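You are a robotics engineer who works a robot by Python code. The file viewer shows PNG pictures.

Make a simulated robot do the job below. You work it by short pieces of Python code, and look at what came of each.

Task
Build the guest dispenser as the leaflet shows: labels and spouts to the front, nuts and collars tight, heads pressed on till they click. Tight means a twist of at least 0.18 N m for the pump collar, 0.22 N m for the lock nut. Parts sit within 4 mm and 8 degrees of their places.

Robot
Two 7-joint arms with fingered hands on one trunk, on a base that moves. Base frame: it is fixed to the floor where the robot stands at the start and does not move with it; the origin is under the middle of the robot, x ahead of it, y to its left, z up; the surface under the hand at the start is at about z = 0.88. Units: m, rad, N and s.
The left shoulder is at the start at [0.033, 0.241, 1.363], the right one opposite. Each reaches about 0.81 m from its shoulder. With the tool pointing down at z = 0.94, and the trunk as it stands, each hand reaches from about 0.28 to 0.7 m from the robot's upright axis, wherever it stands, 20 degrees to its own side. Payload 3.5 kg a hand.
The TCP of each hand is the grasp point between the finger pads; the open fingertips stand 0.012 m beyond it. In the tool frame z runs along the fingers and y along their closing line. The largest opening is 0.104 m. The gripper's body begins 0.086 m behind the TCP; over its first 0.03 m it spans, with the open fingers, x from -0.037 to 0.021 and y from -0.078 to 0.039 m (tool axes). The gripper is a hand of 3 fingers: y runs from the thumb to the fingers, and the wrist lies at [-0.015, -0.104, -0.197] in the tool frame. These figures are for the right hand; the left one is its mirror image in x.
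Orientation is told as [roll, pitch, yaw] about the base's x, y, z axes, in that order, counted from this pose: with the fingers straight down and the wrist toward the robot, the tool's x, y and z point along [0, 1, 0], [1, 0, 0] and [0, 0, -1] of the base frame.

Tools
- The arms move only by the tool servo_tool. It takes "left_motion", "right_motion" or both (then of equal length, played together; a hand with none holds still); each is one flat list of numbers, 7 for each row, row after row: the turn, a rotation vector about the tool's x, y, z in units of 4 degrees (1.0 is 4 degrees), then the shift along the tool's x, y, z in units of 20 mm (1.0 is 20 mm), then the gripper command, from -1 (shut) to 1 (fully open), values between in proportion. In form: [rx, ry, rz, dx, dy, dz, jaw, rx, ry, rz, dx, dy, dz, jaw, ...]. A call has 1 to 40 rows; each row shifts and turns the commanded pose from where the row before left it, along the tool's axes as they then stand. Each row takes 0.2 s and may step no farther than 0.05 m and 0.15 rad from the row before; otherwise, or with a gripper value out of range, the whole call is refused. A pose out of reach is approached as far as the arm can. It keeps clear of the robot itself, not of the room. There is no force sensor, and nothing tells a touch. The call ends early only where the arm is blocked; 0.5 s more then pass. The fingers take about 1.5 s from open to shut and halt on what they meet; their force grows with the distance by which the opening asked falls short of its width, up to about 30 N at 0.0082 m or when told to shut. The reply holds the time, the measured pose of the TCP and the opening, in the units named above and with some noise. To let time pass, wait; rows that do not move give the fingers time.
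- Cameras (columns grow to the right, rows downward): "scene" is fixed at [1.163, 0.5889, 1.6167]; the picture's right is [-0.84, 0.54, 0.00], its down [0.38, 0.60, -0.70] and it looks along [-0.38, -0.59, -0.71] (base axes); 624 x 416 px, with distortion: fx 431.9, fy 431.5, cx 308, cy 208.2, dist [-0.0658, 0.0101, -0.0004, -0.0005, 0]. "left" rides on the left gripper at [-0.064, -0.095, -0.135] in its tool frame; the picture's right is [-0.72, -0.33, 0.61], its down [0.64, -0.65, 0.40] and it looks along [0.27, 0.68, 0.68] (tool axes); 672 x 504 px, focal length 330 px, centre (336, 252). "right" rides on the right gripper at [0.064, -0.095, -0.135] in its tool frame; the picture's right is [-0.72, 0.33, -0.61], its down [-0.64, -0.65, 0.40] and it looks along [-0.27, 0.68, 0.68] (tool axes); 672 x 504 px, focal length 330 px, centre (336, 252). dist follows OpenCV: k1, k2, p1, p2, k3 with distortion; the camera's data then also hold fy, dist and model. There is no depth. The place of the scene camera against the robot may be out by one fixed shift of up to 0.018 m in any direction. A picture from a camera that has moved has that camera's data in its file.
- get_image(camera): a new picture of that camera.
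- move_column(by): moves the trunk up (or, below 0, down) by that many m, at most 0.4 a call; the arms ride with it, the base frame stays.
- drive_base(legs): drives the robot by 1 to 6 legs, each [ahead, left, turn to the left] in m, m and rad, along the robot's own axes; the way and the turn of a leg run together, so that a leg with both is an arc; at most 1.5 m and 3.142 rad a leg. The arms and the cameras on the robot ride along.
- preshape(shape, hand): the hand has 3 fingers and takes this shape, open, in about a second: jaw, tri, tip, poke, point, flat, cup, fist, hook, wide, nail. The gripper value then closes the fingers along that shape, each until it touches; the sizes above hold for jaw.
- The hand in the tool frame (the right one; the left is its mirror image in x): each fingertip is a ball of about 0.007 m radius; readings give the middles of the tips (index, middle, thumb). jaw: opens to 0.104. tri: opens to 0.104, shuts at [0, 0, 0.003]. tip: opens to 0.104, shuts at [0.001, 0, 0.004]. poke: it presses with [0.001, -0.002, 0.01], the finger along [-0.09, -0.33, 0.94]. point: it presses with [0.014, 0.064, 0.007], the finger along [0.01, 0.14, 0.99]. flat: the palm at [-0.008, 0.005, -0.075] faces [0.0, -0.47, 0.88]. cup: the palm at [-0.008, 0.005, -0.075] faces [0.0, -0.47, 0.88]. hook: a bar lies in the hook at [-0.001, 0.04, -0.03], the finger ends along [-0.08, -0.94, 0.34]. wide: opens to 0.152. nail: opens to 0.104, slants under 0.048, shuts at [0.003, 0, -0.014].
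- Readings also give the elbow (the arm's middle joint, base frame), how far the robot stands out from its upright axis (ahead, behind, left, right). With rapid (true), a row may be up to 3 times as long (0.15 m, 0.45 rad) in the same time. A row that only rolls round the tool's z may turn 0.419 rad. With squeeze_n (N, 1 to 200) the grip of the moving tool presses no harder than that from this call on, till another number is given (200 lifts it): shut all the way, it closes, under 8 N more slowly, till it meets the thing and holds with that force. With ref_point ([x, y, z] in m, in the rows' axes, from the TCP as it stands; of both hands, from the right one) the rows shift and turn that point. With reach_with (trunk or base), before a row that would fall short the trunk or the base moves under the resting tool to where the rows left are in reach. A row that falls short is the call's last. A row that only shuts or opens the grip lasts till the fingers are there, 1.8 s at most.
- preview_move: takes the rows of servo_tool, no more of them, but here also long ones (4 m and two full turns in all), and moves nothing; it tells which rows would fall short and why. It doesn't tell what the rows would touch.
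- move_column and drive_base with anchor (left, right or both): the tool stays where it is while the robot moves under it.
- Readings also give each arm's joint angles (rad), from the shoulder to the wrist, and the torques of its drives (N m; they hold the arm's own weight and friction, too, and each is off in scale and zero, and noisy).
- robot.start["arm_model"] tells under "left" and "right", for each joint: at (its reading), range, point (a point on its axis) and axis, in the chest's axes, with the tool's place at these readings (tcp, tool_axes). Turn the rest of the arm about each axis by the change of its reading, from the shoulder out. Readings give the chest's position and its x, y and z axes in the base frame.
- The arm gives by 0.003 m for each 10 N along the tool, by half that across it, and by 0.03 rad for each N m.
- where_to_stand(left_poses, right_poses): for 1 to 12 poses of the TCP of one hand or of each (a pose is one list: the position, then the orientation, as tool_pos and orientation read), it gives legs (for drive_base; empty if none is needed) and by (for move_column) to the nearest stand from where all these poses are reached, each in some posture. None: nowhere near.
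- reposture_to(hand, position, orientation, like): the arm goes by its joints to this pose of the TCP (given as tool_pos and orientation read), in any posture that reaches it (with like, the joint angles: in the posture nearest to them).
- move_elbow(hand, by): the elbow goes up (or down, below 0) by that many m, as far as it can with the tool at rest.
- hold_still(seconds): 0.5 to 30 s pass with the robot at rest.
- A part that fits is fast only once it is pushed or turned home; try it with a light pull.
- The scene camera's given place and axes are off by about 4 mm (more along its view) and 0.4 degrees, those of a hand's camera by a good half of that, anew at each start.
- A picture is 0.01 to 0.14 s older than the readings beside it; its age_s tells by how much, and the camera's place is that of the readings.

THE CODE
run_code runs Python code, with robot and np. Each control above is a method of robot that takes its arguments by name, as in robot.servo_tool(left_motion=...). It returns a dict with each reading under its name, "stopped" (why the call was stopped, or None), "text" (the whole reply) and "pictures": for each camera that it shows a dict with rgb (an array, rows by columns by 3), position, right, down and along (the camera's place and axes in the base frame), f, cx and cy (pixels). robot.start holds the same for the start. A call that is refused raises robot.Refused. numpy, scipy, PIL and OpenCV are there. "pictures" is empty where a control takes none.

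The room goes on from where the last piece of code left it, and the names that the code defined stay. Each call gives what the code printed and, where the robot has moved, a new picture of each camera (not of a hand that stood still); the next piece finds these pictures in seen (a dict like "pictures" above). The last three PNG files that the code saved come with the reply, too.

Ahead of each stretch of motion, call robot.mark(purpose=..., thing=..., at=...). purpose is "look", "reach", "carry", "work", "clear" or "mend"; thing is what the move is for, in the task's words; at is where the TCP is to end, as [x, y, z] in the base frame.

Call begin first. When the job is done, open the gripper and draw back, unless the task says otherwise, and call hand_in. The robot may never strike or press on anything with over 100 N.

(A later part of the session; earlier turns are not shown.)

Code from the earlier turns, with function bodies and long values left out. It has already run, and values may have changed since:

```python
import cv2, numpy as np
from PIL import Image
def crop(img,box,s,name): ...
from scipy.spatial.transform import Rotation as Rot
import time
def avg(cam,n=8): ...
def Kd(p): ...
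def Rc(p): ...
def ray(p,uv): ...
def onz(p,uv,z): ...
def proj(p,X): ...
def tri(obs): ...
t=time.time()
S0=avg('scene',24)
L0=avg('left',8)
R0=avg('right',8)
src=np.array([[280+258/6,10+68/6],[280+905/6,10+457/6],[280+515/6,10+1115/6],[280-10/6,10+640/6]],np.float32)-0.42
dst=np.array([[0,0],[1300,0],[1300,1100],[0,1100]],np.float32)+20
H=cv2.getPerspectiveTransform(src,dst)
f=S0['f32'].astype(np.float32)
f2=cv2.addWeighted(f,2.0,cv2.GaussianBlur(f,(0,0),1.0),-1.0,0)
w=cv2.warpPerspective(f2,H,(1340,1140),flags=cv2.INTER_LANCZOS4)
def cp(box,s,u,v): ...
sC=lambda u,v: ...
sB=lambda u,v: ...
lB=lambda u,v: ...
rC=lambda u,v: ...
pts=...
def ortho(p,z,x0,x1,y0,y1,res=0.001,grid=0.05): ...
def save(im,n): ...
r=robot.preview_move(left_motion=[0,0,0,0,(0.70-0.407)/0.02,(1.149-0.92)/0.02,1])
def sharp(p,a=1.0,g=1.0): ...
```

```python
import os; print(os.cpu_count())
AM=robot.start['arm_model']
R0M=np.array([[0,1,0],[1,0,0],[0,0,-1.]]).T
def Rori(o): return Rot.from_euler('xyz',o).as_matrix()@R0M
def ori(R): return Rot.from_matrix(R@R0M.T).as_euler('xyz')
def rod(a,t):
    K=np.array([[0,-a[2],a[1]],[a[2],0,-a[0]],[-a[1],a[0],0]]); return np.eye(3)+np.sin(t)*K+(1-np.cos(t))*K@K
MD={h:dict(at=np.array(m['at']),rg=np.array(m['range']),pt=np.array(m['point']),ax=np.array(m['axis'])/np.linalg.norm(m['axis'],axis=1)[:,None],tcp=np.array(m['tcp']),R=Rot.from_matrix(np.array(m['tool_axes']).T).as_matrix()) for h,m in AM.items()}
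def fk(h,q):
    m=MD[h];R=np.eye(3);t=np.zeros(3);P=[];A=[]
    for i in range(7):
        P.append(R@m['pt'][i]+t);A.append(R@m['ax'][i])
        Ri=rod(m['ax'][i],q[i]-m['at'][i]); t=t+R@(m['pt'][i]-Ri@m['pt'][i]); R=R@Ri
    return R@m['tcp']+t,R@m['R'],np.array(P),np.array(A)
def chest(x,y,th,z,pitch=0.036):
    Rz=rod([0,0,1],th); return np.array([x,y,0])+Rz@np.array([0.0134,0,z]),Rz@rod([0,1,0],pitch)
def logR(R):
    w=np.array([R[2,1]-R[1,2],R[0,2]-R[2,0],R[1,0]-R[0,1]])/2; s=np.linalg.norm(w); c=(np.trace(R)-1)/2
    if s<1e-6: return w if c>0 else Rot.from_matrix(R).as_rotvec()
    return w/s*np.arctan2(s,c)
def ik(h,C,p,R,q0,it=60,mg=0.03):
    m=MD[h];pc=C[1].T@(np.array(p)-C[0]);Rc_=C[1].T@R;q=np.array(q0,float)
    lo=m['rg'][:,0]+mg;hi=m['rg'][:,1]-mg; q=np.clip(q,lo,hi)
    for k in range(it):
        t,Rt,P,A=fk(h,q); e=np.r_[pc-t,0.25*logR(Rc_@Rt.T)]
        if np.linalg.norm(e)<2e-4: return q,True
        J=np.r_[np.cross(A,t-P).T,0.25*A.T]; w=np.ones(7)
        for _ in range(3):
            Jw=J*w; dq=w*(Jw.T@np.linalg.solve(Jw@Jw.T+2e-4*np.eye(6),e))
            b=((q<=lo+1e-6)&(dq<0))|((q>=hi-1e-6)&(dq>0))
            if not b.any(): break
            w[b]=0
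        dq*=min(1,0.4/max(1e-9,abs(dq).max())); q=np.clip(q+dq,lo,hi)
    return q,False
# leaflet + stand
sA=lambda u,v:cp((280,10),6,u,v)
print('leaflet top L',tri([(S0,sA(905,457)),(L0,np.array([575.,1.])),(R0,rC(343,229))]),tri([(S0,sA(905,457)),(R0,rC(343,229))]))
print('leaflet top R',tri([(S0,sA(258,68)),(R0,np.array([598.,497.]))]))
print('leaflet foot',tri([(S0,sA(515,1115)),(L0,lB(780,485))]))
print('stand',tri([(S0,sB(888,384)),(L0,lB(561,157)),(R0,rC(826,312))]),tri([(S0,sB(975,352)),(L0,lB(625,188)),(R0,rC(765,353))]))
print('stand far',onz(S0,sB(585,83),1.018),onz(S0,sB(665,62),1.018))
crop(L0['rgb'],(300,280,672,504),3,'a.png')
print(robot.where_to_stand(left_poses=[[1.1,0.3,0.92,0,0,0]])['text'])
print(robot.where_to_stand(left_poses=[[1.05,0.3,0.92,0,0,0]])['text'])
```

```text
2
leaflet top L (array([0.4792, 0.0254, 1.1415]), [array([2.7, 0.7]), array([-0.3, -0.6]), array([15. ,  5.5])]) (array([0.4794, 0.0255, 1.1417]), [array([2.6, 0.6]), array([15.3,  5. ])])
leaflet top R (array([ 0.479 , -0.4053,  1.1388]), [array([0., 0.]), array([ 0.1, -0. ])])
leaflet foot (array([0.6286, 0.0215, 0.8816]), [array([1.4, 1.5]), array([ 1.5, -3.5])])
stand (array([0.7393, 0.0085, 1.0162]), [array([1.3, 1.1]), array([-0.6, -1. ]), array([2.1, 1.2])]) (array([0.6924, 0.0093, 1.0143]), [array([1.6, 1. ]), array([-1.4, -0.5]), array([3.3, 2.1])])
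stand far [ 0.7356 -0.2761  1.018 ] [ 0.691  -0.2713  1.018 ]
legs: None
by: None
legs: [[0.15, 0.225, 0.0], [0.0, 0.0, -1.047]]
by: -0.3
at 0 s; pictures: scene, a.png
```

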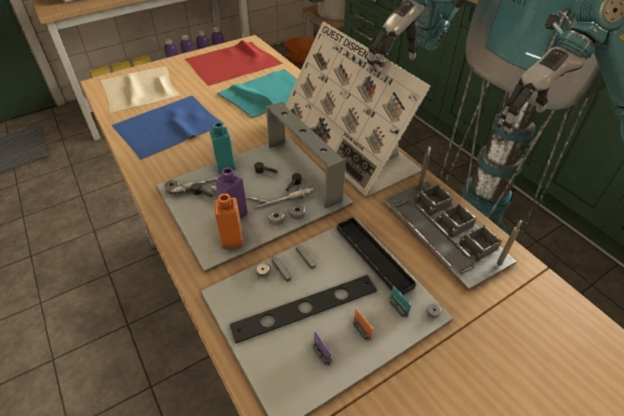

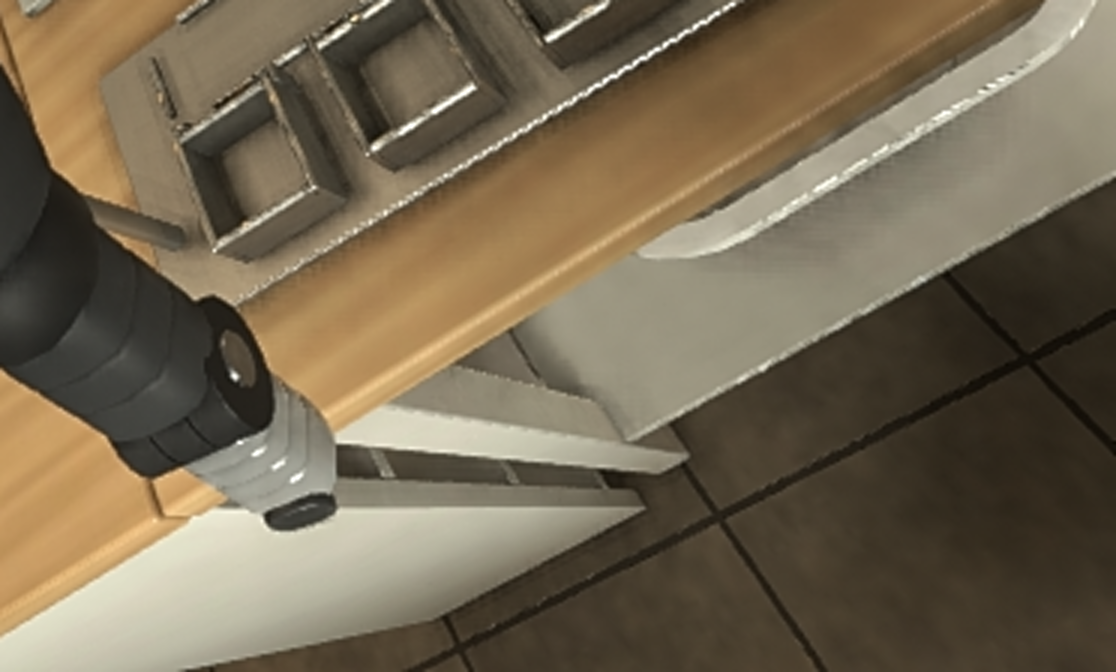

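```python
rng=np.random.default_rng(0)
def wristpt(h,p,R): return np.array(p)+R@np.array([0.015 if h=='left' else -0.015,-0.104,-0.197])
def sols(h,C,p,R,n=10):
    out=[]
    m=MD[h]
    for k in range(n):
        q0=m['at']+rng.normal(0,0.5,7)*(k>0); 
        if k%2: q0[3]=1.2;q0[5]=-1.0
        q,ok=ik(h,C,p,R,q0,40)
        if ok:
            mg=np.minimum(q-m['rg'][:,0],m['rg'][:,1]-q).min()
            el=C[0]+C[1]@fk(h,q)[2][3]
            out.append((mg,q,el))
    out.sort(key=lambda a:-a[0]); return out
poses={'purple':([0.952,0.30,0.922],[0,0,0]),'teal':([0.77,0.30,0.922],[0,0,0]),'slotR':([0.545,0.135,0.93],[0,0,-0.05]),'slotL':([0.555,0.285,0.93],[0,0,-0.05])}
t=time.time()
for st in [(0.16,0.1,-0.52),(0.16,0.22,-0.52),(0.16,0.2,-0.7),(0.16,0.3,-0.7),(0.16,0.3,-0.9)]:
  for z in (1.3,1.363,1.45):
    C=chest(*st,z); s=''
    for k,(p,o) in poses.items():
        so=sols('left',C,p,Rori(o),6)
        s+=' | %s %s'%(k,('%.2f q6 %.2f ez %.2f'%(so[0][0],so[0][1][5],so[0][2][2]) if so else '--'))
    print(st,z,s)
print(time.time()-t)
```

```text
(0.16, 0.1, -0.52) 1.3  | purple 0.61 q6 -0.81 ez 1.17 | teal 0.69 q6 -0.95 ez 1.22 | slotR 0.08 q6 -1.76 ez 1.02 | slotL --
(0.16, 0.1, -0.52) 1.363  | purple -- | teal 0.84 q6 -1.11 ez 1.11 | slotR 0.26 q6 -1.64 ez 1.14 | slotL 0.16 q6 -1.13 ez 1.13
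(0.16, 0.1, -0.52) 1.45  | purple -- | teal 1.13 q6 -0.78 ez 1.22 | slotR 0.57 q6 -1.40 ez 1.21 | slotL 0.47 q6 -0.90 ez 1.23
(0.16, 0.22, -0.52) 1.3  | purple 0.46 q6 -0.87 ez 1.17 | teal 0.66 q6 -1.35 ez 1.11 | slotR 0.18 q6 -1.83 ez 1.17 | slotL 0.05 q6 -1.60 ez 1.01
(0.16, 0.22, -0.52) 1.363  | purple -- | teal 0.82 q6 -1.18 ez 1.15 | slotR 0.33 q6 -1.68 ez 1.07 | slotL 0.23 q6 -1.55 ez 1.14
(0.16, 0.22, -0.52) 1.45  | purple -- | teal 1.06 q6 -0.93 ez 1.22 | slotR 0.57 q6 -1.38 ez 1.15 | slotL 0.54 q6 -1.31 ez 1.21
(0.16, 0.2, -0.7) 1.3  | purple 0.93 q6 -0.99 ez 1.15 | teal 0.57 q6 -1.43 ez 1.04 | slotR 0.06 q6 -1.95 ez 1.02 | slotL --
(0.16, 0.2, -0.7) 1.363  | purple 0.67 q6 -0.76 ez 1.20 | teal 0.73 q6 -1.21 ez 1.12 | slotR 0.37 q6 -1.49 ez 1.06 | slotL 0.12 q6 -1.40 ez 1.14
(0.16, 0.2, -0.7) 1.45  | purple -- | teal 1.02 q6 -0.89 ez 1.25 | slotR 0.60 q6 -1.41 ez 1.15 | slotL 0.44 q6 -1.15 ez 1.21
(0.16, 0.3, -0.7) 1.3  | purple 0.75 q6 -1.01 ez 1.15 | teal 0.53 q6 -1.47 ez 1.09 | slotR 0.20 q6 -1.72 ez 1.01 | slotL 0.09 q6 -1.87 ez 1.03
(0.16, 0.3, -0.7) 1.363  | purple 0.32 q6 -0.71 ez 1.22 | teal 0.69 q6 -1.31 ez 1.12 | slotR 0.36 q6 -1.65 ez 1.06 | slotL 0.27 q6 -1.63 ez 1.09
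(0.16, 0.3, -0.7) 1.45  | purple -- | teal 0.98 q6 -1.03 ez 1.24 | slotR 0.50 q6 -1.46 ez 1.15 | slotL 0.57 q6 -1.33 ez 1.17
(0.16, 0.3, -0.9) 1.3  | purple 1.05 q6 -0.96 ez 1.19 | teal 0.52 q6 -1.30 ez 1.20 | slotR 0.21 q6 -1.80 ez 1.00 | slotL --
(0.16, 0.3, -0.9) 1.363  | purple 0.87 q6 -0.95 ez 1.16 | teal 0.68 q6 -1.32 ez 1.11 | slotR 0.37 q6 -1.64 ez 1.06 | slotL 0.16 q6 -1.76 ez 1.18
(0.16, 0.3, -0.9) 1.45  | purple -- | teal 0.97 q6 -1.03 ez 1.27 | slotR 0.49 q6 -1.51 ez 1.15 | slotL 0.47 q6 -1.42 ez 1.20
2.252363920211792
at 0 s; pictures: none, as the robot has not moved
```

```python
from scipy.spatial.transform import Slerp
from scipy.interpolate import CubicSpline, PchipInterpolator
ST={'r':robot.start}
CMD={h:[np.array(robot.start[h+'_tool_pos']),Rori(robot.start[h+'_orientation']),1.0] for h in('left','right')}
def meas(h,r=None):
    r=r or ST['r']; return np.array(r[h+'_tool_pos']),Rori(r[h+'_orientation'])
def asR(o): return o if np.shape(o)==(3,3) else Rori(o)
def plan(h,wps,v=0.035,w=0.12,ease=True,start=None,fin=None):
    """wps: (pos,ori,jaw); smooth path through them -> list of (p,R,jaw)"""
    p0,R0_,j0=start or CMD[h]
    Ps=[p0];Rs=[R0_];Js=[j0]
    for wp in wps:
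        Ps.append(Ps[-1] if wp[0] is None else np.array(wp[0],float)); Rs.append(Rs[-1] if wp[1] is None else asR(wp[1])); Js.append(Js[-1] if len(wp)<3 or wp[2] is None else wp[2])
    s=[0]
    for i in range(1,len(Ps)):
        s.append(s[-1]+max(np.linalg.norm(Ps[i]-Ps[i-1])/v,np.linalg.norm(logR(Rs[i-1].T@Rs[i]))/w,0.05))
    s=np.array(s); f=PchipInterpolator(s,np.array(Ps)) if len(s)>2 else (lambda t:Ps[0]+(Ps[1]-Ps[0])*t/s[-1])
    sl=Slerp(s,Rot.from_matrix(np.array(Rs)))
    n=max(1,int(np.ceil(s[-1]-1e-6)))
    if ease and n>2: n+=1
    while True:
        d=np.ones(n)
        if ease and n>3: d[0]=0.55;d[-1]=0.45
        ts=np.minimum(np.cumsum(d)/d.sum()*s[-1],s[-1])
        out=[(np.array(f(t)),sl(t).as_matrix(),float(np.interp(t,s,Js))) for t in ts]
        pp=[(p0,R0_)]+[o[:2] for o in out]
        if all(np.linalg.norm(b[0]-a[0])<0.049 and np.linalg.norm(logR(a[1].T@b[1]))<max(0.147,w*1.05) for a,b in zip(pp,pp[1:])): return out
        n+=1
def rows_of(h,path,start=None):
    p,R,_=start or CMD[h]; rows=[]
    for q,Q,j in path:
        rows+=list(logR(R.T@Q)/np.radians(4))+list(R.T@(q-p)/0.02)+[float(np.clip(j,-1,1))]; p,R=q,Q
    return [float(x) for x in rows]
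def show(r,h='left'):
    p,R=meas(h,r)
    print('t',r['time_s'],'stop:',r['stopped'],'|',h,p,np.round(r[h+'_orientation'],3),'w',r[h+'_grip_width'],'| err mm',np.round((p-CMD[h][0])*1e3,1),'mrad',np.round(logR(R@CMD[h][1].T)*1e3,0))
    print('   q',r[h+'_joint angles'],'tau',r[h+'_joint torques'],'el',r[h+'_elbow'],'chest',r['chest position'])
def run(h,path,quiet=False,**kw):
    rows=rows_of(h,path)
    r=robot.servo_tool(**{h+'_motion':rows},**kw); ST['r']=r
    CMD[h]=[path[-1][0].copy(),path[-1][1].copy(),path[-1][2]]
    if not quiet or r['stopped']: show(r,h)
    if r['stopped'] or 'short' in r['text']: print(r['text'])
    return r
def go(h,wps,v=0.035,w=0.12,quiet=False,**kw): return run(h,plan(h,wps,v,w),quiet,**kw)
def prev(h,wps,v=0.035,w=0.12):
    path=plan(h,wps,v,w); r=robot.preview_move(**{h+'_motion':rows_of(h,path)}); print(len(path),'rows:',r['text']); return path
def jaw(wd): return 2*wd/0.104-1
wp=[([0.45,-0.125,1.20],[0,-0.35,-0.05],1),([0.43,-0.31,1.20],[0,-0.55,-0.2],1)]
path=prev('right',wp)
p,R,_=path[-1]; print([p+R@np.array(t) for t in robot.start['right_fingertips']])
for p,R,_ in path: print(p,p+R@np.array([0,-0.06,0.009]),p+R@np.array([0,0.06,0.011]))
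```

```text
10 rows: right hand would fall short: row 8, 9, 10 (row 8: joint 4 at its end (1 is at the shoulder); short by 0.041 m and 0.035 rad; the last pose is in reach with the trunk moved by 0.05 m; with reach_with the robot looks for a place from which the rows are in reach)
right fingertips at the last pose, as now bent (base frame): [[0.481, -0.314, 1.228], [0.479, -0.331, 1.227], [0.381, -0.3, 1.167]]
[array([ 0.4824, -0.3154,  1.2284]), array([ 0.4794, -0.3316,  1.2275]), array([ 0.3821, -0.2998,  1.1678])]
[ 0.4505 -0.1179  1.1509] [ 0.3911 -0.1174  1.1383] [ 0.511  -0.1184  1.1436]
[ 0.4504 -0.1196  1.1775] [ 0.3928 -0.1182  1.1585] [ 0.5113 -0.1211  1.1768]
[ 0.4502 -0.1226  1.1959] [ 0.395  -0.1204  1.1708] [ 0.5108 -0.125   1.2019]
[ 0.4498 -0.1271  1.2   ] [ 0.397  -0.124   1.1703] [ 0.5097 -0.1307  1.211 ]
[ 0.4484 -0.1412  1.2   ] [ 0.3967 -0.1369  1.1685] [ 0.5078 -0.1462  1.213 ]
[ 0.4457 -0.1659  1.2   ] [ 0.3953 -0.1604  1.1668] [ 0.5045 -0.1724  1.2151]
[ 0.4421 -0.1995  1.2   ] [ 0.393  -0.1929  1.165 ] [ 0.5001 -0.2075  1.2171]
[ 0.4376 -0.2406  1.2   ] [ 0.3899 -0.2329  1.1633] [ 0.4948 -0.2499  1.2191]
[ 0.4325 -0.2874  1.2   ] [ 0.3862 -0.2787  1.1617] [ 0.4887 -0.2981  1.2211]
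[ 0.43 -0.31  1.2 ] [ 0.3845 -0.3008  1.161 ] [ 0.4858 -0.3213  1.222 ]
at 0 s; pictures: scene
```

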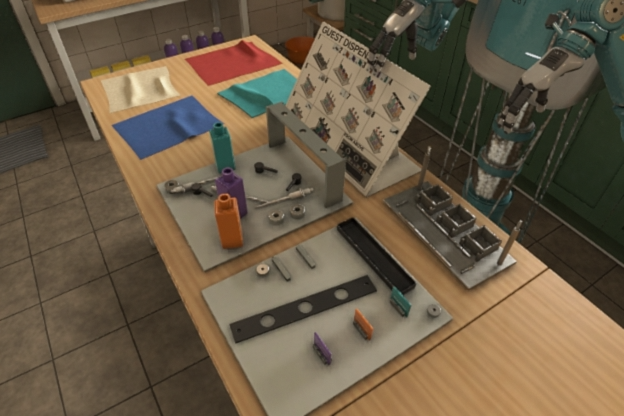

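```python
wp=[([0.452,-0.125,1.195],[0,-0.3,-0.03],1),([0.46,-0.36,1.20],[0,-0.42,-0.25],1)]
path=plan('right',wp,v=0.04)
r=robot.preview_move(right_motion=rows_of('right',path)); print(r['text'])
if 'short' not in r['text']:
    robot.mark(purpose='clear',thing='leaflet',at=[0.46,-0.36,1.20])
    r=run('right',path)
    print(r['text'])
```

```text
every row is in reach
right fingertips at the last pose, as now bent (base frame): [[0.514, -0.367, 1.221], [0.511, -0.384, 1.22], [0.408, -0.346, 1.174]]
t 2.9 stop: None | right [ 0.4596 -0.3595  1.1997] [-0.002 -0.419 -0.248] w 0.1038 | err mm [-0.4  0.5 -0.3] mrad [-2.  1.  1.]
   q [0.265, 0.677, 0.075, 2.379, 0.305, -1.564, 0.557] tau [7.73, 6.39, 2.77, 2.12, -0.4, 0.82, -0.06] el [0.1157, -0.4299, 1.1433] chest [0.0135, -0.0001, 1.3632]
time_s: 2.9
left_tool_pos: [0.407, 0.2205, 1.1493]
left_orientation: [0.0, 0.001, 0.002]
left_grip_width: 0.1037
left_shape: jaw
left_fingertips: [[-0.0055, 0.0578, 0.0032], [0.012, 0.0593, 0.0041], [-0.0003, -0.059, 0.0018]]
left_joint angles: [0.525, 0.515, -0.309, 2.379, 0.475, -2.002, 0.635]
left_joint torques: [9.23, 2.42, 2.82, 2.14, -0.34, 0.57, 0.08]
left_elbow: [0.183, 0.3802, 1.141]
right_tool_pos: [0.4596, -0.3595, 1.1997]
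right_orientation: [-0.002, -0.419, -0.248]
right_grip_width: 0.1038
right_shape: jaw
right_fingertips: [[0.0051, 0.0595, 0.0032], [-0.0114, 0.0593, 0.0041], [0.0005, -0.0586, 0.0019]]
right_joint angles: [0.265, 0.677, 0.075, 2.379, 0.305, -1.564, 0.557]
right_joint torques: [7.73, 6.39, 2.77, 2.12, -0.4, 0.82, -0.06]
right_elbow: [0.1157, -0.4299, 1.1433]
right joints allow a turn about the tool's z of: [2.094, -4.189]
trunk travel left (down, up): [-0.458, 0.296]
robot x, y, heading: [-0.0017, 0.0008, 0.003]
stands out: [0.526, 0.24, 0.451, 0.505]
chest position: [0.0135, -0.0001, 1.3632]
chest axes: [[0.9993, 0.0, -0.0361], [0.0, 1.0, 0.0], [0.0361, 0.0, 0.9993]]
at 3 s; pictures: scene, right
```

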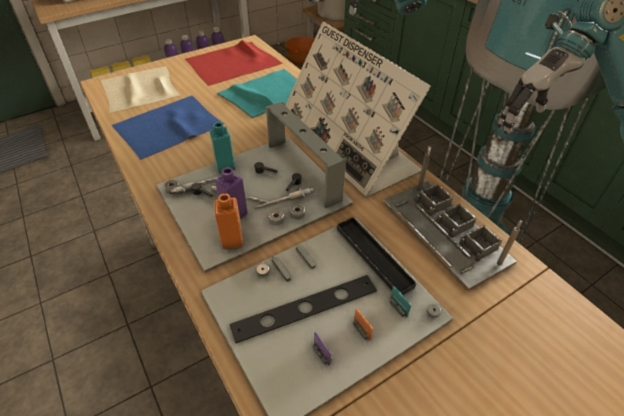

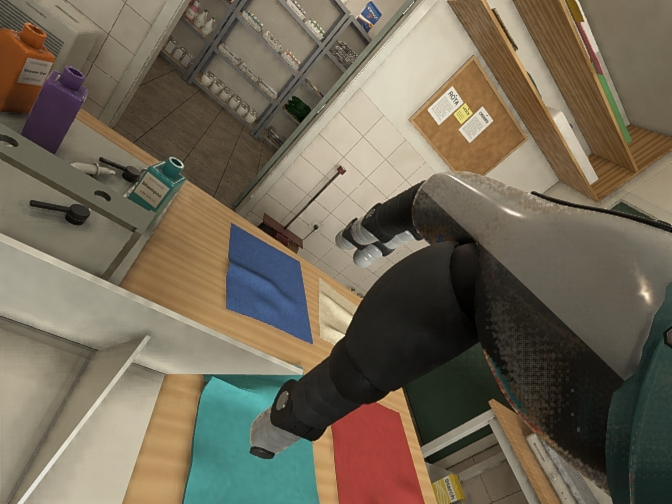

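```python
PICS={'S0':S0,'L0':L0,'R0':R0}
def snap(name,cam='left',n=3):
    p=avg(cam,n); 
    if cam!='scene': p['tool']=meas(cam); p['cam']=cam
    PICS[name]=p; return p
L0['tool']=meas('left',robot.start);L0['cam']='left';R0['tool']=meas('right',robot.start);R0['cam']='right'
R1=snap('R1','right'); S1=snap('S1','scene',12)
def arc_leg(cur,tgt):
    d=np.array(tgt[:2])-np.array(cur[:2]); th=tgt[2]-cur[2]; a=-(cur[2]+th/2)
    v=np.array([[np.cos(a),-np.sin(a)],[np.sin(a),np.cos(a)]])@d/np.sinc(th/2/np.pi)
    return [float(v[0]),float(v[1]),float(th)]
def resync(r):
    ST['r']=r
    for h in('left','right'):
        p,R=meas(h,r); CMD[h]=[p,R,CMD[h][2]]
leg=arc_leg(ST['r']['robot x, y, heading'],(0.155,0.27,-0.8)); print(leg)
robot.mark(purpose='reach',thing='teal label plate',at=[0.60,0.13,1.149])
r=robot.drive_base(legs=[leg]); resync(r); print(r['text'])
```

```text
[0.041056461487719874, 0.31737021296775236, -0.803]
time_s: 5.5
left_tool_pos: [0.5983, 0.1231, 1.1517]
left_orientation: [0.0, -0.002, -0.816]
left_grip_width: 0.1037
left_shape: jaw
left_fingertips: [[-0.0055, 0.0578, 0.0032], [0.012, 0.0593, 0.0041], [-0.0003, -0.059, 0.0018]]
left_joint angles: [0.525, 0.513, -0.309, 2.379, 0.475, -2.002, 0.635]
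left_joint torques: [8.45, 2.31, 2.99, 2.36, -0.38, 0.64, 0.1]
left_elbow: [0.5635, 0.3961, 1.1377]
right_tool_pos: [0.212, -0.3137, 1.1991]
right_orientation: [-0.003, -0.419, -1.064]
right_grip_width: 0.1038
right_shape: jaw
right_fingertips: [[0.0051, 0.0595, 0.0032], [-0.0114, 0.0593, 0.0041], [0.0005, -0.0586, 0.0019]]
right_joint angles: [0.267, 0.675, 0.072, 2.379, 0.3, -1.564, 0.559]
right_joint torques: [8.28, 6.34, 2.94, 2.15, -0.21, 0.79, -0.04]
right_elbow: [-0.0759, -0.1116, 1.1389]
trunk travel left (down, up): [-0.458, 0.296]
robot x, y, heading: [0.1576, 0.2696, -0.816]
stands out: [0.526, 0.24, 0.45, 0.506]
chest position: [0.1679, 0.2587, 1.3643]
chest axes: [[0.6841, -0.7285, -0.0357], [0.729, 0.6845, 0.0009], [0.0238, -0.0267, 0.9994]]
at 5 s; pictures: scene, right, left
```

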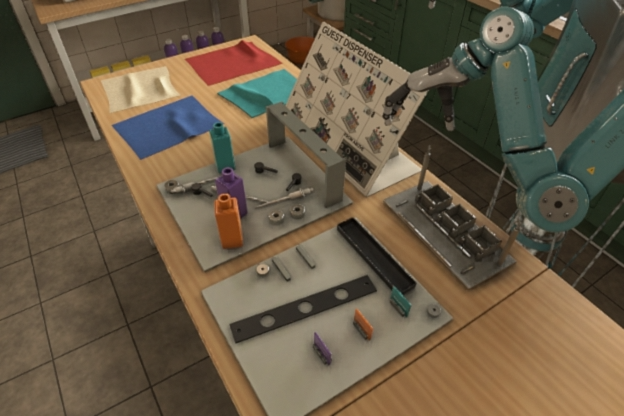

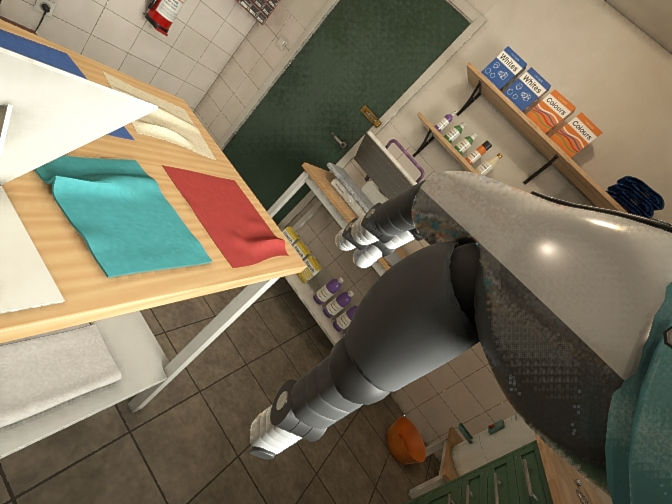

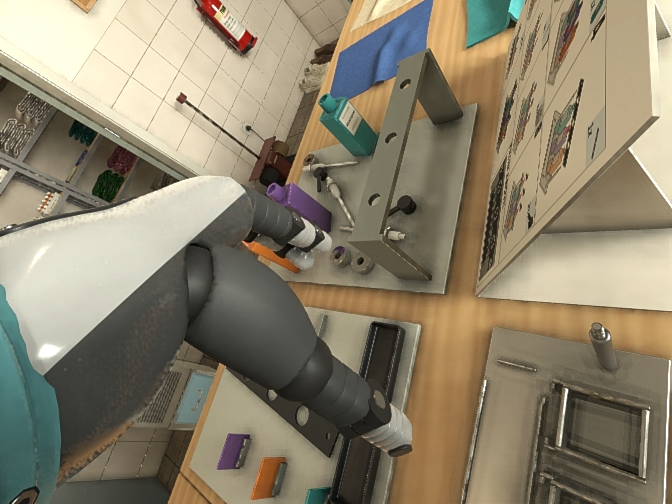

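```python
L1=snap('L1'); S2=snap('S2','scene',6)
crop(L1['rgb'],(440,300,672,504),5,'a.png')
crop(L1['rgb'],(240,40,490,300),4,'b.png')
def Cnow(r=None):
    r=r or ST['r']; return np.array(r['chest position']),Rot.from_matrix(np.array(r['chest axes']).T).as_matrix()
def qnow(h='left'): return np.array(ST['r'][h+'_joint angles'])
def swivel(h,C,p,R,q0,step=0.12,n=40):
    """walk along the self motion; list of (q,elbow)"""
    q,ok=ik(h,C,p,R,q0); 
    if not ok: return []
    res=[]
    for sg in(-1,1):
        qq=q.copy();last=None;part=[]
        for k in range(n):
            t,Rt,P,A=fk(h,qq);J=np.r_[np.cross(A,t-P).T,A.T];nv=np.linalg.svd(J)[2][-1]
            if last is None: nv=nv*np.sign(nv[2])*sg
            elif nv@last<0: nv=-nv
            last=nv; q2=qq+step*nv
            if (q2<MD[h]['rg'][:,0]+0.03).any() or (q2>MD[h]['rg'][:,1]-0.03).any(): break
            qq,ok=ik(h,C,p,R,q2,10)
            if not ok: break
            part.append((qq,C[0]+C[1]@fk(h,qq)[2][3]))
        res=part[::-1]+[(q,C[0]+C[1]@fk(h,q)[2][3])] if sg<0 else res+part
    return res
C=Cnow()
for p,o in [([0.68,0.22,1.03],[0,0,-1.2]),([0.77,0.30,0.922],[0,0,0]),([0.545,0.135,0.93],[0,0,-0.05]),([0.555,0.285,0.93],[0,0,-0.05])]:
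    print(p,o)
    for q,e in swivel('left',C,p,Rori(o),qnow())[::3]: print('  ',np.round(q,2),np.round(e,3))
```

```text
[0.68, 0.22, 1.03] [0, 0, -1.2]
   [ 2.    1.42 -2.5   2.1   0.91 -0.49  0.64] [0.618 0.563 1.366]
   [ 1.76  1.45 -2.24  2.1   0.93 -0.53  0.58] [0.614 0.568 1.356]
   [ 1.52  1.47 -1.98  2.1   0.95 -0.56  0.55] [0.612 0.572 1.348]
   [ 1.28  1.48 -1.72  2.1   0.96 -0.58  0.52] [0.61  0.574 1.342]
   [ 1.03  1.48 -1.46  2.1   0.97 -0.6   0.49] [0.608 0.576 1.336]
   [ 0.78  1.47 -1.2   2.1   0.98 -0.62  0.47] [0.605 0.578 1.329]
   [ 0.54  1.46 -0.94  2.1   0.99 -0.65  0.44] [0.603 0.581 1.322]
   [ 0.3   1.43 -0.68  2.1   0.99 -0.68  0.39] [0.599 0.584 1.311]
   [ 0.09  1.36 -0.41  2.1   1.   -0.75  0.33] [0.591 0.587 1.292]
   [-0.06  1.23 -0.18  2.1   1.01 -0.88  0.22] [0.575 0.589 1.256]
   [-0.1   1.03 -0.    2.1   0.98 -1.06  0.08] [0.549 0.581 1.205]
   [-0.08  0.81  0.12  2.1   0.92 -1.25 -0.08] [0.52  0.557 1.156]
   [-0.03  0.59  0.24  2.1   0.84 -1.44 -0.23] [0.491 0.519 1.115]
   [ 0.04  0.38  0.35  2.1   0.73 -1.6  -0.4 ] [0.464 0.47  1.087]
   [ 0.13  0.18  0.47  2.1   0.59 -1.74 -0.58] [0.442 0.416 1.073]
   [ 0.23  0.    0.59  2.1   0.44 -1.85 -0.77] [0.426 0.361 1.073]
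   [ 0.35 -0.15  0.73  2.1   0.27 -1.92 -0.98] [0.416 0.309 1.084]
   [ 0.48 -0.27  0.87  2.1   0.1  -1.96 -1.18] [0.412 0.262 1.105]
[0.77, 0.3, 0.922] [0, 0, 0]
   [ 1.6   1.13 -2.48  1.81  0.43 -0.93  2.24] [0.649 0.486 1.34 ]
   [ 1.41  1.21 -2.22  1.81  0.42 -0.98  2.11] [0.64  0.507 1.322]
   [ 1.2   1.25 -1.95  1.81  0.41 -1.02  2.02] [0.632 0.521 1.306]
   [ 0.98  1.26 -1.68  1.81  0.39 -1.04  1.94] [0.624 0.532 1.292]
   [ 0.75  1.26 -1.41  1.81  0.38 -1.07  1.86] [0.616 0.54  1.278]
   [ 0.53  1.24 -1.14  1.81  0.36 -1.1   1.78] [0.606 0.548 1.263]
   [ 0.33  1.2  -0.87  1.81  0.34 -1.13  1.68] [0.594 0.555 1.244]
   [ 0.14  1.11 -0.6   1.81  0.3  -1.17  1.56] [0.576 0.561 1.219]
   [ 0.01  0.98 -0.36  1.81  0.25 -1.21  1.4 ] [0.551 0.561 1.187]
   [-0.07  0.81 -0.14  1.81  0.18 -1.25  1.19] [0.518 0.551 1.151]
   [-0.08  0.61  0.04  1.81  0.09 -1.28  0.97] [0.484 0.528 1.116]
   [-0.05  0.41  0.2   1.81 -0.   -1.29  0.75] [0.451 0.492 1.088]
   [ 0.01  0.21  0.36  1.81 -0.1  -1.28  0.52] [0.423 0.445 1.07 ]
   [ 0.09  0.03  0.53  1.81 -0.19 -1.25  0.29] [0.402 0.393 1.065]
   [ 0.21 -0.14  0.7   1.81 -0.27 -1.2   0.07] [0.391 0.34  1.071]
   [ 0.35 -0.27  0.9   1.81 -0.33 -1.14 -0.14] [0.389 0.29  1.087]
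   [ 0.51 -0.37  1.11  1.81 -0.38 -1.07 -0.35] [0.395 0.246 1.111]
[0.545, 0.135, 0.93] [0, 0, -0.05]
   [ 1.62  0.25 -2.53  2.02  0.81 -1.36  2.9 ] [0.602 0.232 1.344]
   [ 1.48  0.4  -2.35  2.02  0.71 -1.5   2.75] [0.621 0.271 1.309]
   [ 1.32  0.51 -2.15  2.02  0.61 -1.62  2.59] [0.627 0.307 1.272]
   [ 1.15  0.59 -1.94  2.02  0.49 -1.72  2.43] [0.623 0.338 1.237]
   [ 0.96  0.63 -1.72  2.02  0.37 -1.79  2.28] [0.61  0.365 1.204]
   [ 0.77  0.64 -1.5   2.02  0.24 -1.84  2.12] [0.591 0.388 1.173]
   [ 0.59  0.61 -1.28  2.02  0.1  -1.87  1.95] [0.565 0.406 1.144]
   [ 0.41  0.55 -1.07  2.02 -0.04 -1.87  1.77] [0.532 0.42  1.117]
   [ 0.25  0.45 -0.88  2.02 -0.2  -1.85  1.59] [0.493 0.428 1.094]
   [ 0.12  0.33 -0.7   2.02 -0.35 -1.8   1.4 ] [0.446 0.43  1.075]
   [ 0.    0.17 -0.54  2.02 -0.5  -1.71  1.21] [0.394 0.424 1.063]
   [-0.09 -0.01 -0.39  2.02 -0.63 -1.6   1.02] [0.34  0.408 1.061]
   [-0.15 -0.21 -0.25  2.02 -0.75 -1.45  0.85] [0.287 0.382 1.07 ]
[0.555, 0.285, 0.93] [0, 0, -0.05]
   [ 1.35  0.87 -2.48  2.36  0.25 -1.62  2.72] [0.651 0.416 1.29 ]
   [ 1.17  0.98 -2.26  2.36  0.18 -1.66  2.56] [0.641 0.455 1.269]
   [ 0.96  1.05 -2.01  2.36  0.12 -1.68  2.42] [0.628 0.484 1.251]
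   [ 0.74  1.09 -1.76  2.36  0.07 -1.69  2.3 ] [0.613 0.507 1.235]
   [ 0.52  1.09 -1.51  2.36  0.02 -1.7   2.19] [0.596 0.527 1.219]
   [ 0.29  1.07 -1.26  2.36 -0.03 -1.7   2.08] [0.576 0.544 1.204]
   [ 0.08  1.02 -1.01  2.36 -0.08 -1.69  1.95] [0.551 0.56  1.187]
   [-0.12  0.94 -0.78  2.36 -0.15 -1.67  1.8 ] [0.519 0.574 1.168]
   [-0.28  0.8  -0.57  2.36 -0.22 -1.64  1.62] [0.476 0.584 1.147]
   [-0.4   0.62 -0.39  2.36 -0.3  -1.58  1.41] [0.423 0.584 1.125]
   [-0.48  0.42 -0.24  2.36 -0.37 -1.51  1.2 ] [0.365 0.571 1.108]
   [-0.52  0.2  -0.11  2.36 -0.42 -1.41  0.97] [0.307 0.543 1.097]
   [-0.53 -0.03  0.01  2.36 -0.46 -1.31  0.75] [0.256 0.503 1.094]
   [-0.52 -0.26  0.13  2.36 -0.46 -1.2   0.52] [0.215 0.452 1.1  ]
at 5 s; pictures: a.png, b.png
```

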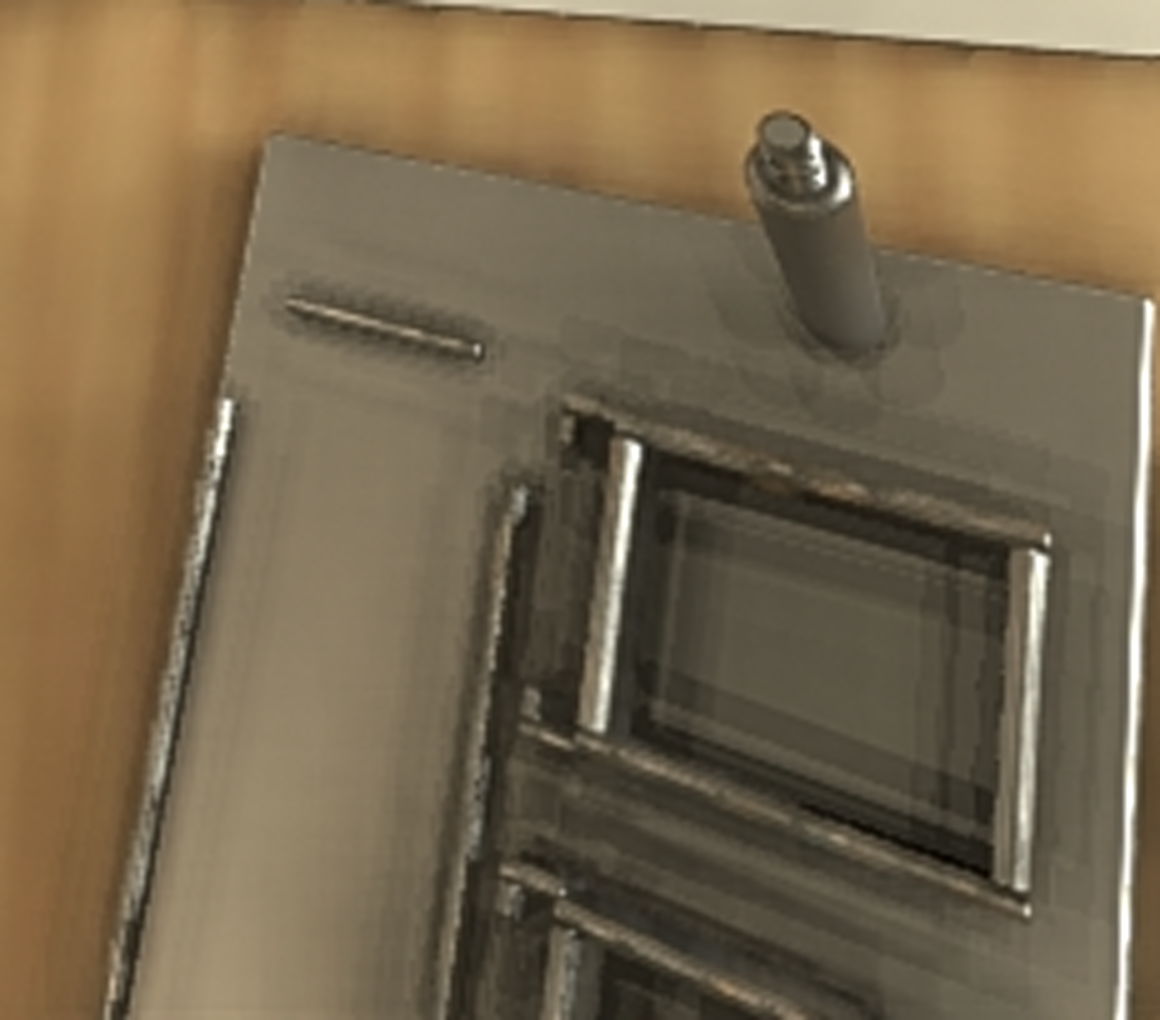

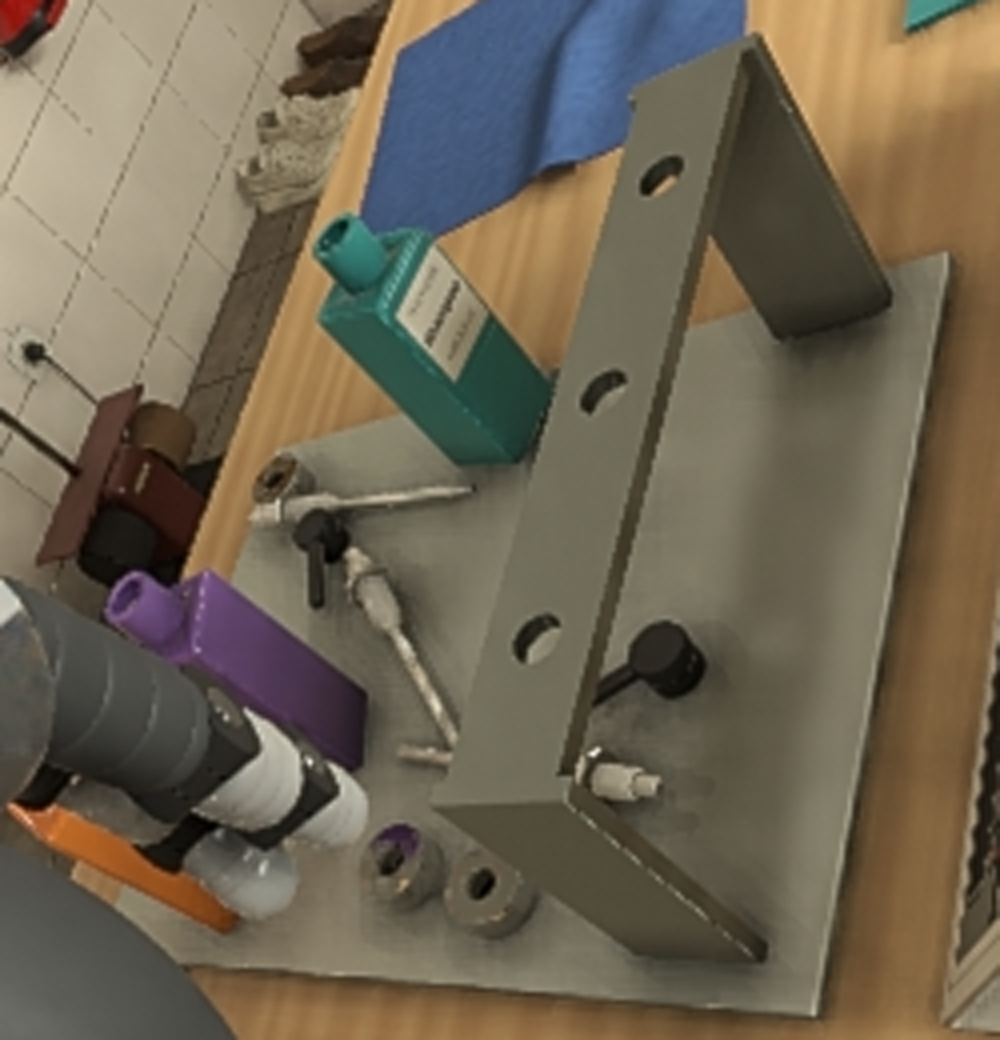

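```python
def camrel(p):
    t,R=p['tool']; return R.T@(p['position']-t),R.T@Rc(p)
print(camrel(L0),camrel(L1))
CT,CR=camrel(L1)
def vcam(p,o):
    R=asR(o);M=R@CR; return dict(position=np.array(p)+R@CT,right=M[:,0],down=M[:,1],along=M[:,2],f=330.4,cx=336.,cy=252.)
tg=np.array([[0.545,0.11,0.915],[0.55,0.21,0.915],[0.555,0.31,0.915],[0.502,0.085,1.02],[0.515,0.338,1.02],[0.77,0.30,0.92],[0.55,0.28,0.885]])
for p,o in [([0.69,0.24,1.04],[0,0,-1.45]),([0.67,0.27,1.03],[0,0,-1.45]),([0.67,0.25,1.03],[0,0,-1.6]),([0.66,0.27,1.03],[0,0,-1.3]),([0.66,0.27,1.03],[0,0.2,-1.3])]:
    c=vcam(p,o);print(p,o,c['position'],np.round(proj(c,tg)).tolist())
```

```text
(array([-0.0641, -0.0951, -0.1358]), array([[-0.7198,  0.6409,  0.2666],
       [-0.327 , -0.6518,  0.6842],
       [ 0.6123,  0.4054,  0.6788]])) (array([-0.0644, -0.0943, -0.1338]), array([[-0.719 ,  0.6415,  0.2671],
       [-0.328 , -0.6522,  0.6833],
       [ 0.6126,  0.4038,  0.6794]]))
[0.69, 0.24, 1.04] [0, 0, -1.45] [0.6147 0.3259 1.1738] [[517.0, 149.0], [596.0, 229.0], [735.0, 371.0], [518.0, -10.0], [1254.0, 333.0], [380.0, 484.0], [685.0, 329.0]]
[0.67, 0.27, 1.03] [0, 0, -1.45] [0.5947 0.3559 1.1638] [[475.0, 140.0], [538.0, 212.0], [642.0, 332.0], [464.0, -9.0], [919.0, 254.0], [341.0, 448.0], [612.0, 300.0]]
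[0.67, 0.25, 1.03] [0, 0, -1.6] [0.6084 0.3462 1.1638] [[456.0, 157.0], [530.0, 220.0], [661.0, 329.0], [431.0, 19.0], [960.0, 216.0], [362.0, 497.0], [619.0, 300.0]]
[0.66, 0.27, 1.03] [0, 0, -1.3] [0.5727 0.3437 1.1638] [[499.0, 141.0], [550.0, 229.0], [632.0, 372.0], [504.0, -21.0], [915.0, 374.0], [324.0, 431.0], [611.0, 331.0]]
[0.66, 0.27, 1.03] [0, 0.2, -1.3] [0.5804 0.3162 1.1799] [[475.0, 112.0], [525.0, 206.0], [595.0, 340.0], [493.0, -64.0], [850.0, 372.0], [315.0, 406.0], [575.0, 299.0]]
at 5 s; pictures: none, as the robot has not moved
```

```python
r=robot.get_image(camera='left'); print(r['text']); print(r['pictures']['left']['position'], L1['position'])
if 'left_tool_pos' in r: resync(r)
wp=[([0.675,0.285,1.03],[0,0,-1.42],jaw(0.04))]
path=prev('left',wp,v=0.04,w=0.13)
robot.mark(purpose='look',thing='label plate slots of the base',at=[0.675,0.285,1.03])
r=run('left',path)
```

```text
taken
[0.4866 0.1479 1.2853] [0.4866 0.1479 1.2853]
7 rows: every row is in reach
left fingertips at the last pose, as now bent (base frame): [[0.678, 0.226, 1.025], [0.695, 0.228, 1.024], [0.667, 0.343, 1.026]]
t 7.3 stop: None | left [0.6764 0.2851 1.0298] [ 0.001 -0.001 -1.422] w 0.0407 | err mm [ 1.4  0.1 -0.2] mrad [-1. -1. -2.]
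   q [-0.389, 0.939, 0.38, 2.073, 1.274, -1.14, -0.442] tau [3.49, 7.42, 4.71, 2.32, 0.38, 0.73, 0.07] el [0.5104, 0.615, 1.1973] chest [0.1688, 0.2589, 1.3634]
at 7 s; pictures: scene, left
```

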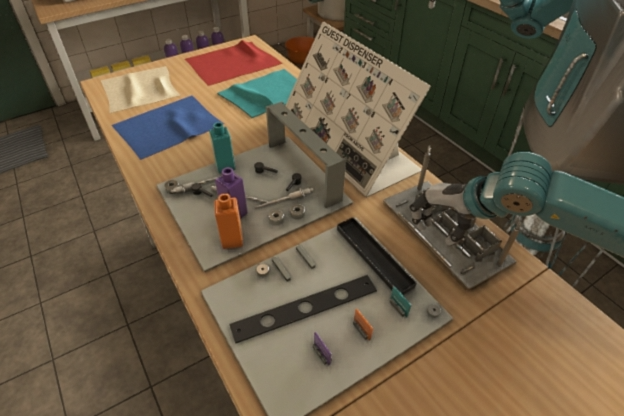

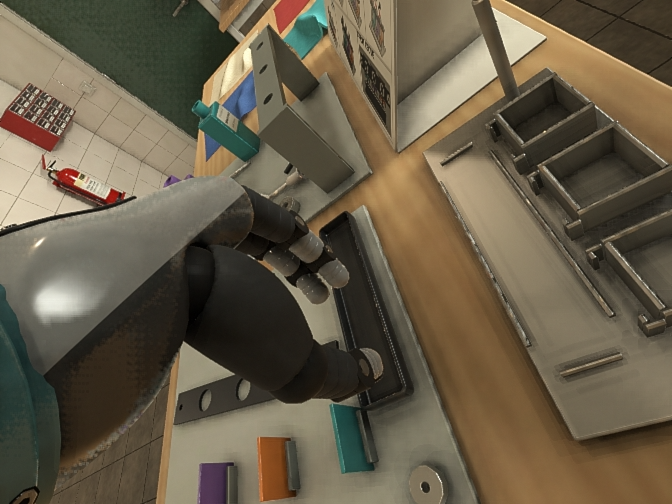

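```python
resync(ST['r'])
L2=snap('L2',n=4)
print(camrel(L2))
def gcrop(p,box,s,name,g=1.0,marks=None,lines=None,step=10,gam=1.0):
    x0,y0,x1,y1=box
    im=(p['f32'] if 'f32' in p else p['rgb']).astype(np.float32)[y0:y1,x0:x1]
    im=np.clip(255*(np.clip(im*g,0,255)/255)**gam,0,255)
    c=np.clip(cv2.resize(im,None,fx=s,fy=s,interpolation=cv2.INTER_CUBIC),0,255).astype(np.uint8)
    T=lambda uv:(np.asarray(uv,float)-[x0,y0]+.5)*s-.5
    for u in range((x0//step+1)*step,x1,step):
        a=int(round(T([u,0])[0])); cv2.line(c,(a,0),(a,6),(255,255,0),1)
        if s*step>=45 or u%(2*step)==0: cv2.putText(c,str(u),(a-12,18),0,0.38,(255,255,0),1)
    for v in range((y0//step+1)*step,y1,step):
        a=int(round(T([0,v])[1])); cv2.line(c,(0,a),(6,a),(255,255,0),1)
        if s*step>=45 or v%(2*step)==0: cv2.putText(c,str(v),(8,a+4),0,0.38,(255,255,0),1)
    if marks is not None:
        for m in np.atleast_2d(marks):
            a=T(proj(p,m) if len(m)==3 else m); cv2.drawMarker(c,(int(round(a[0])),int(round(a[1]))),(255,0,0),cv2.MARKER_CROSS,9,1)
    for i,l in enumerate(lines or []):
        col=(0,255,0)
        if isinstance(l,tuple): l,col=l
        a=T(proj(p,np.array(l))); cv2.polylines(c,[np.round(a*16).astype(np.int32)],False,col,1,cv2.LINE_AA,4)
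    if name: save(c,name)
    return c
gcrop(L2,(415,55,672,255),5,'a.png',1.5)
gcrop(L2,(500,200,672,450),5,'b.png',1.5)
gcrop(L2,(165,360,465,504),4,'c.png',1.3)
```

```text
(array([-0.0644, -0.0935, -0.1352]), array([[-0.7191,  0.6407,  0.2689],
       [-0.326 , -0.6529,  0.6838],
       [ 0.6138,  0.404 ,  0.6784]]))
at 7 s; pictures: a.png, b.png, c.png
```

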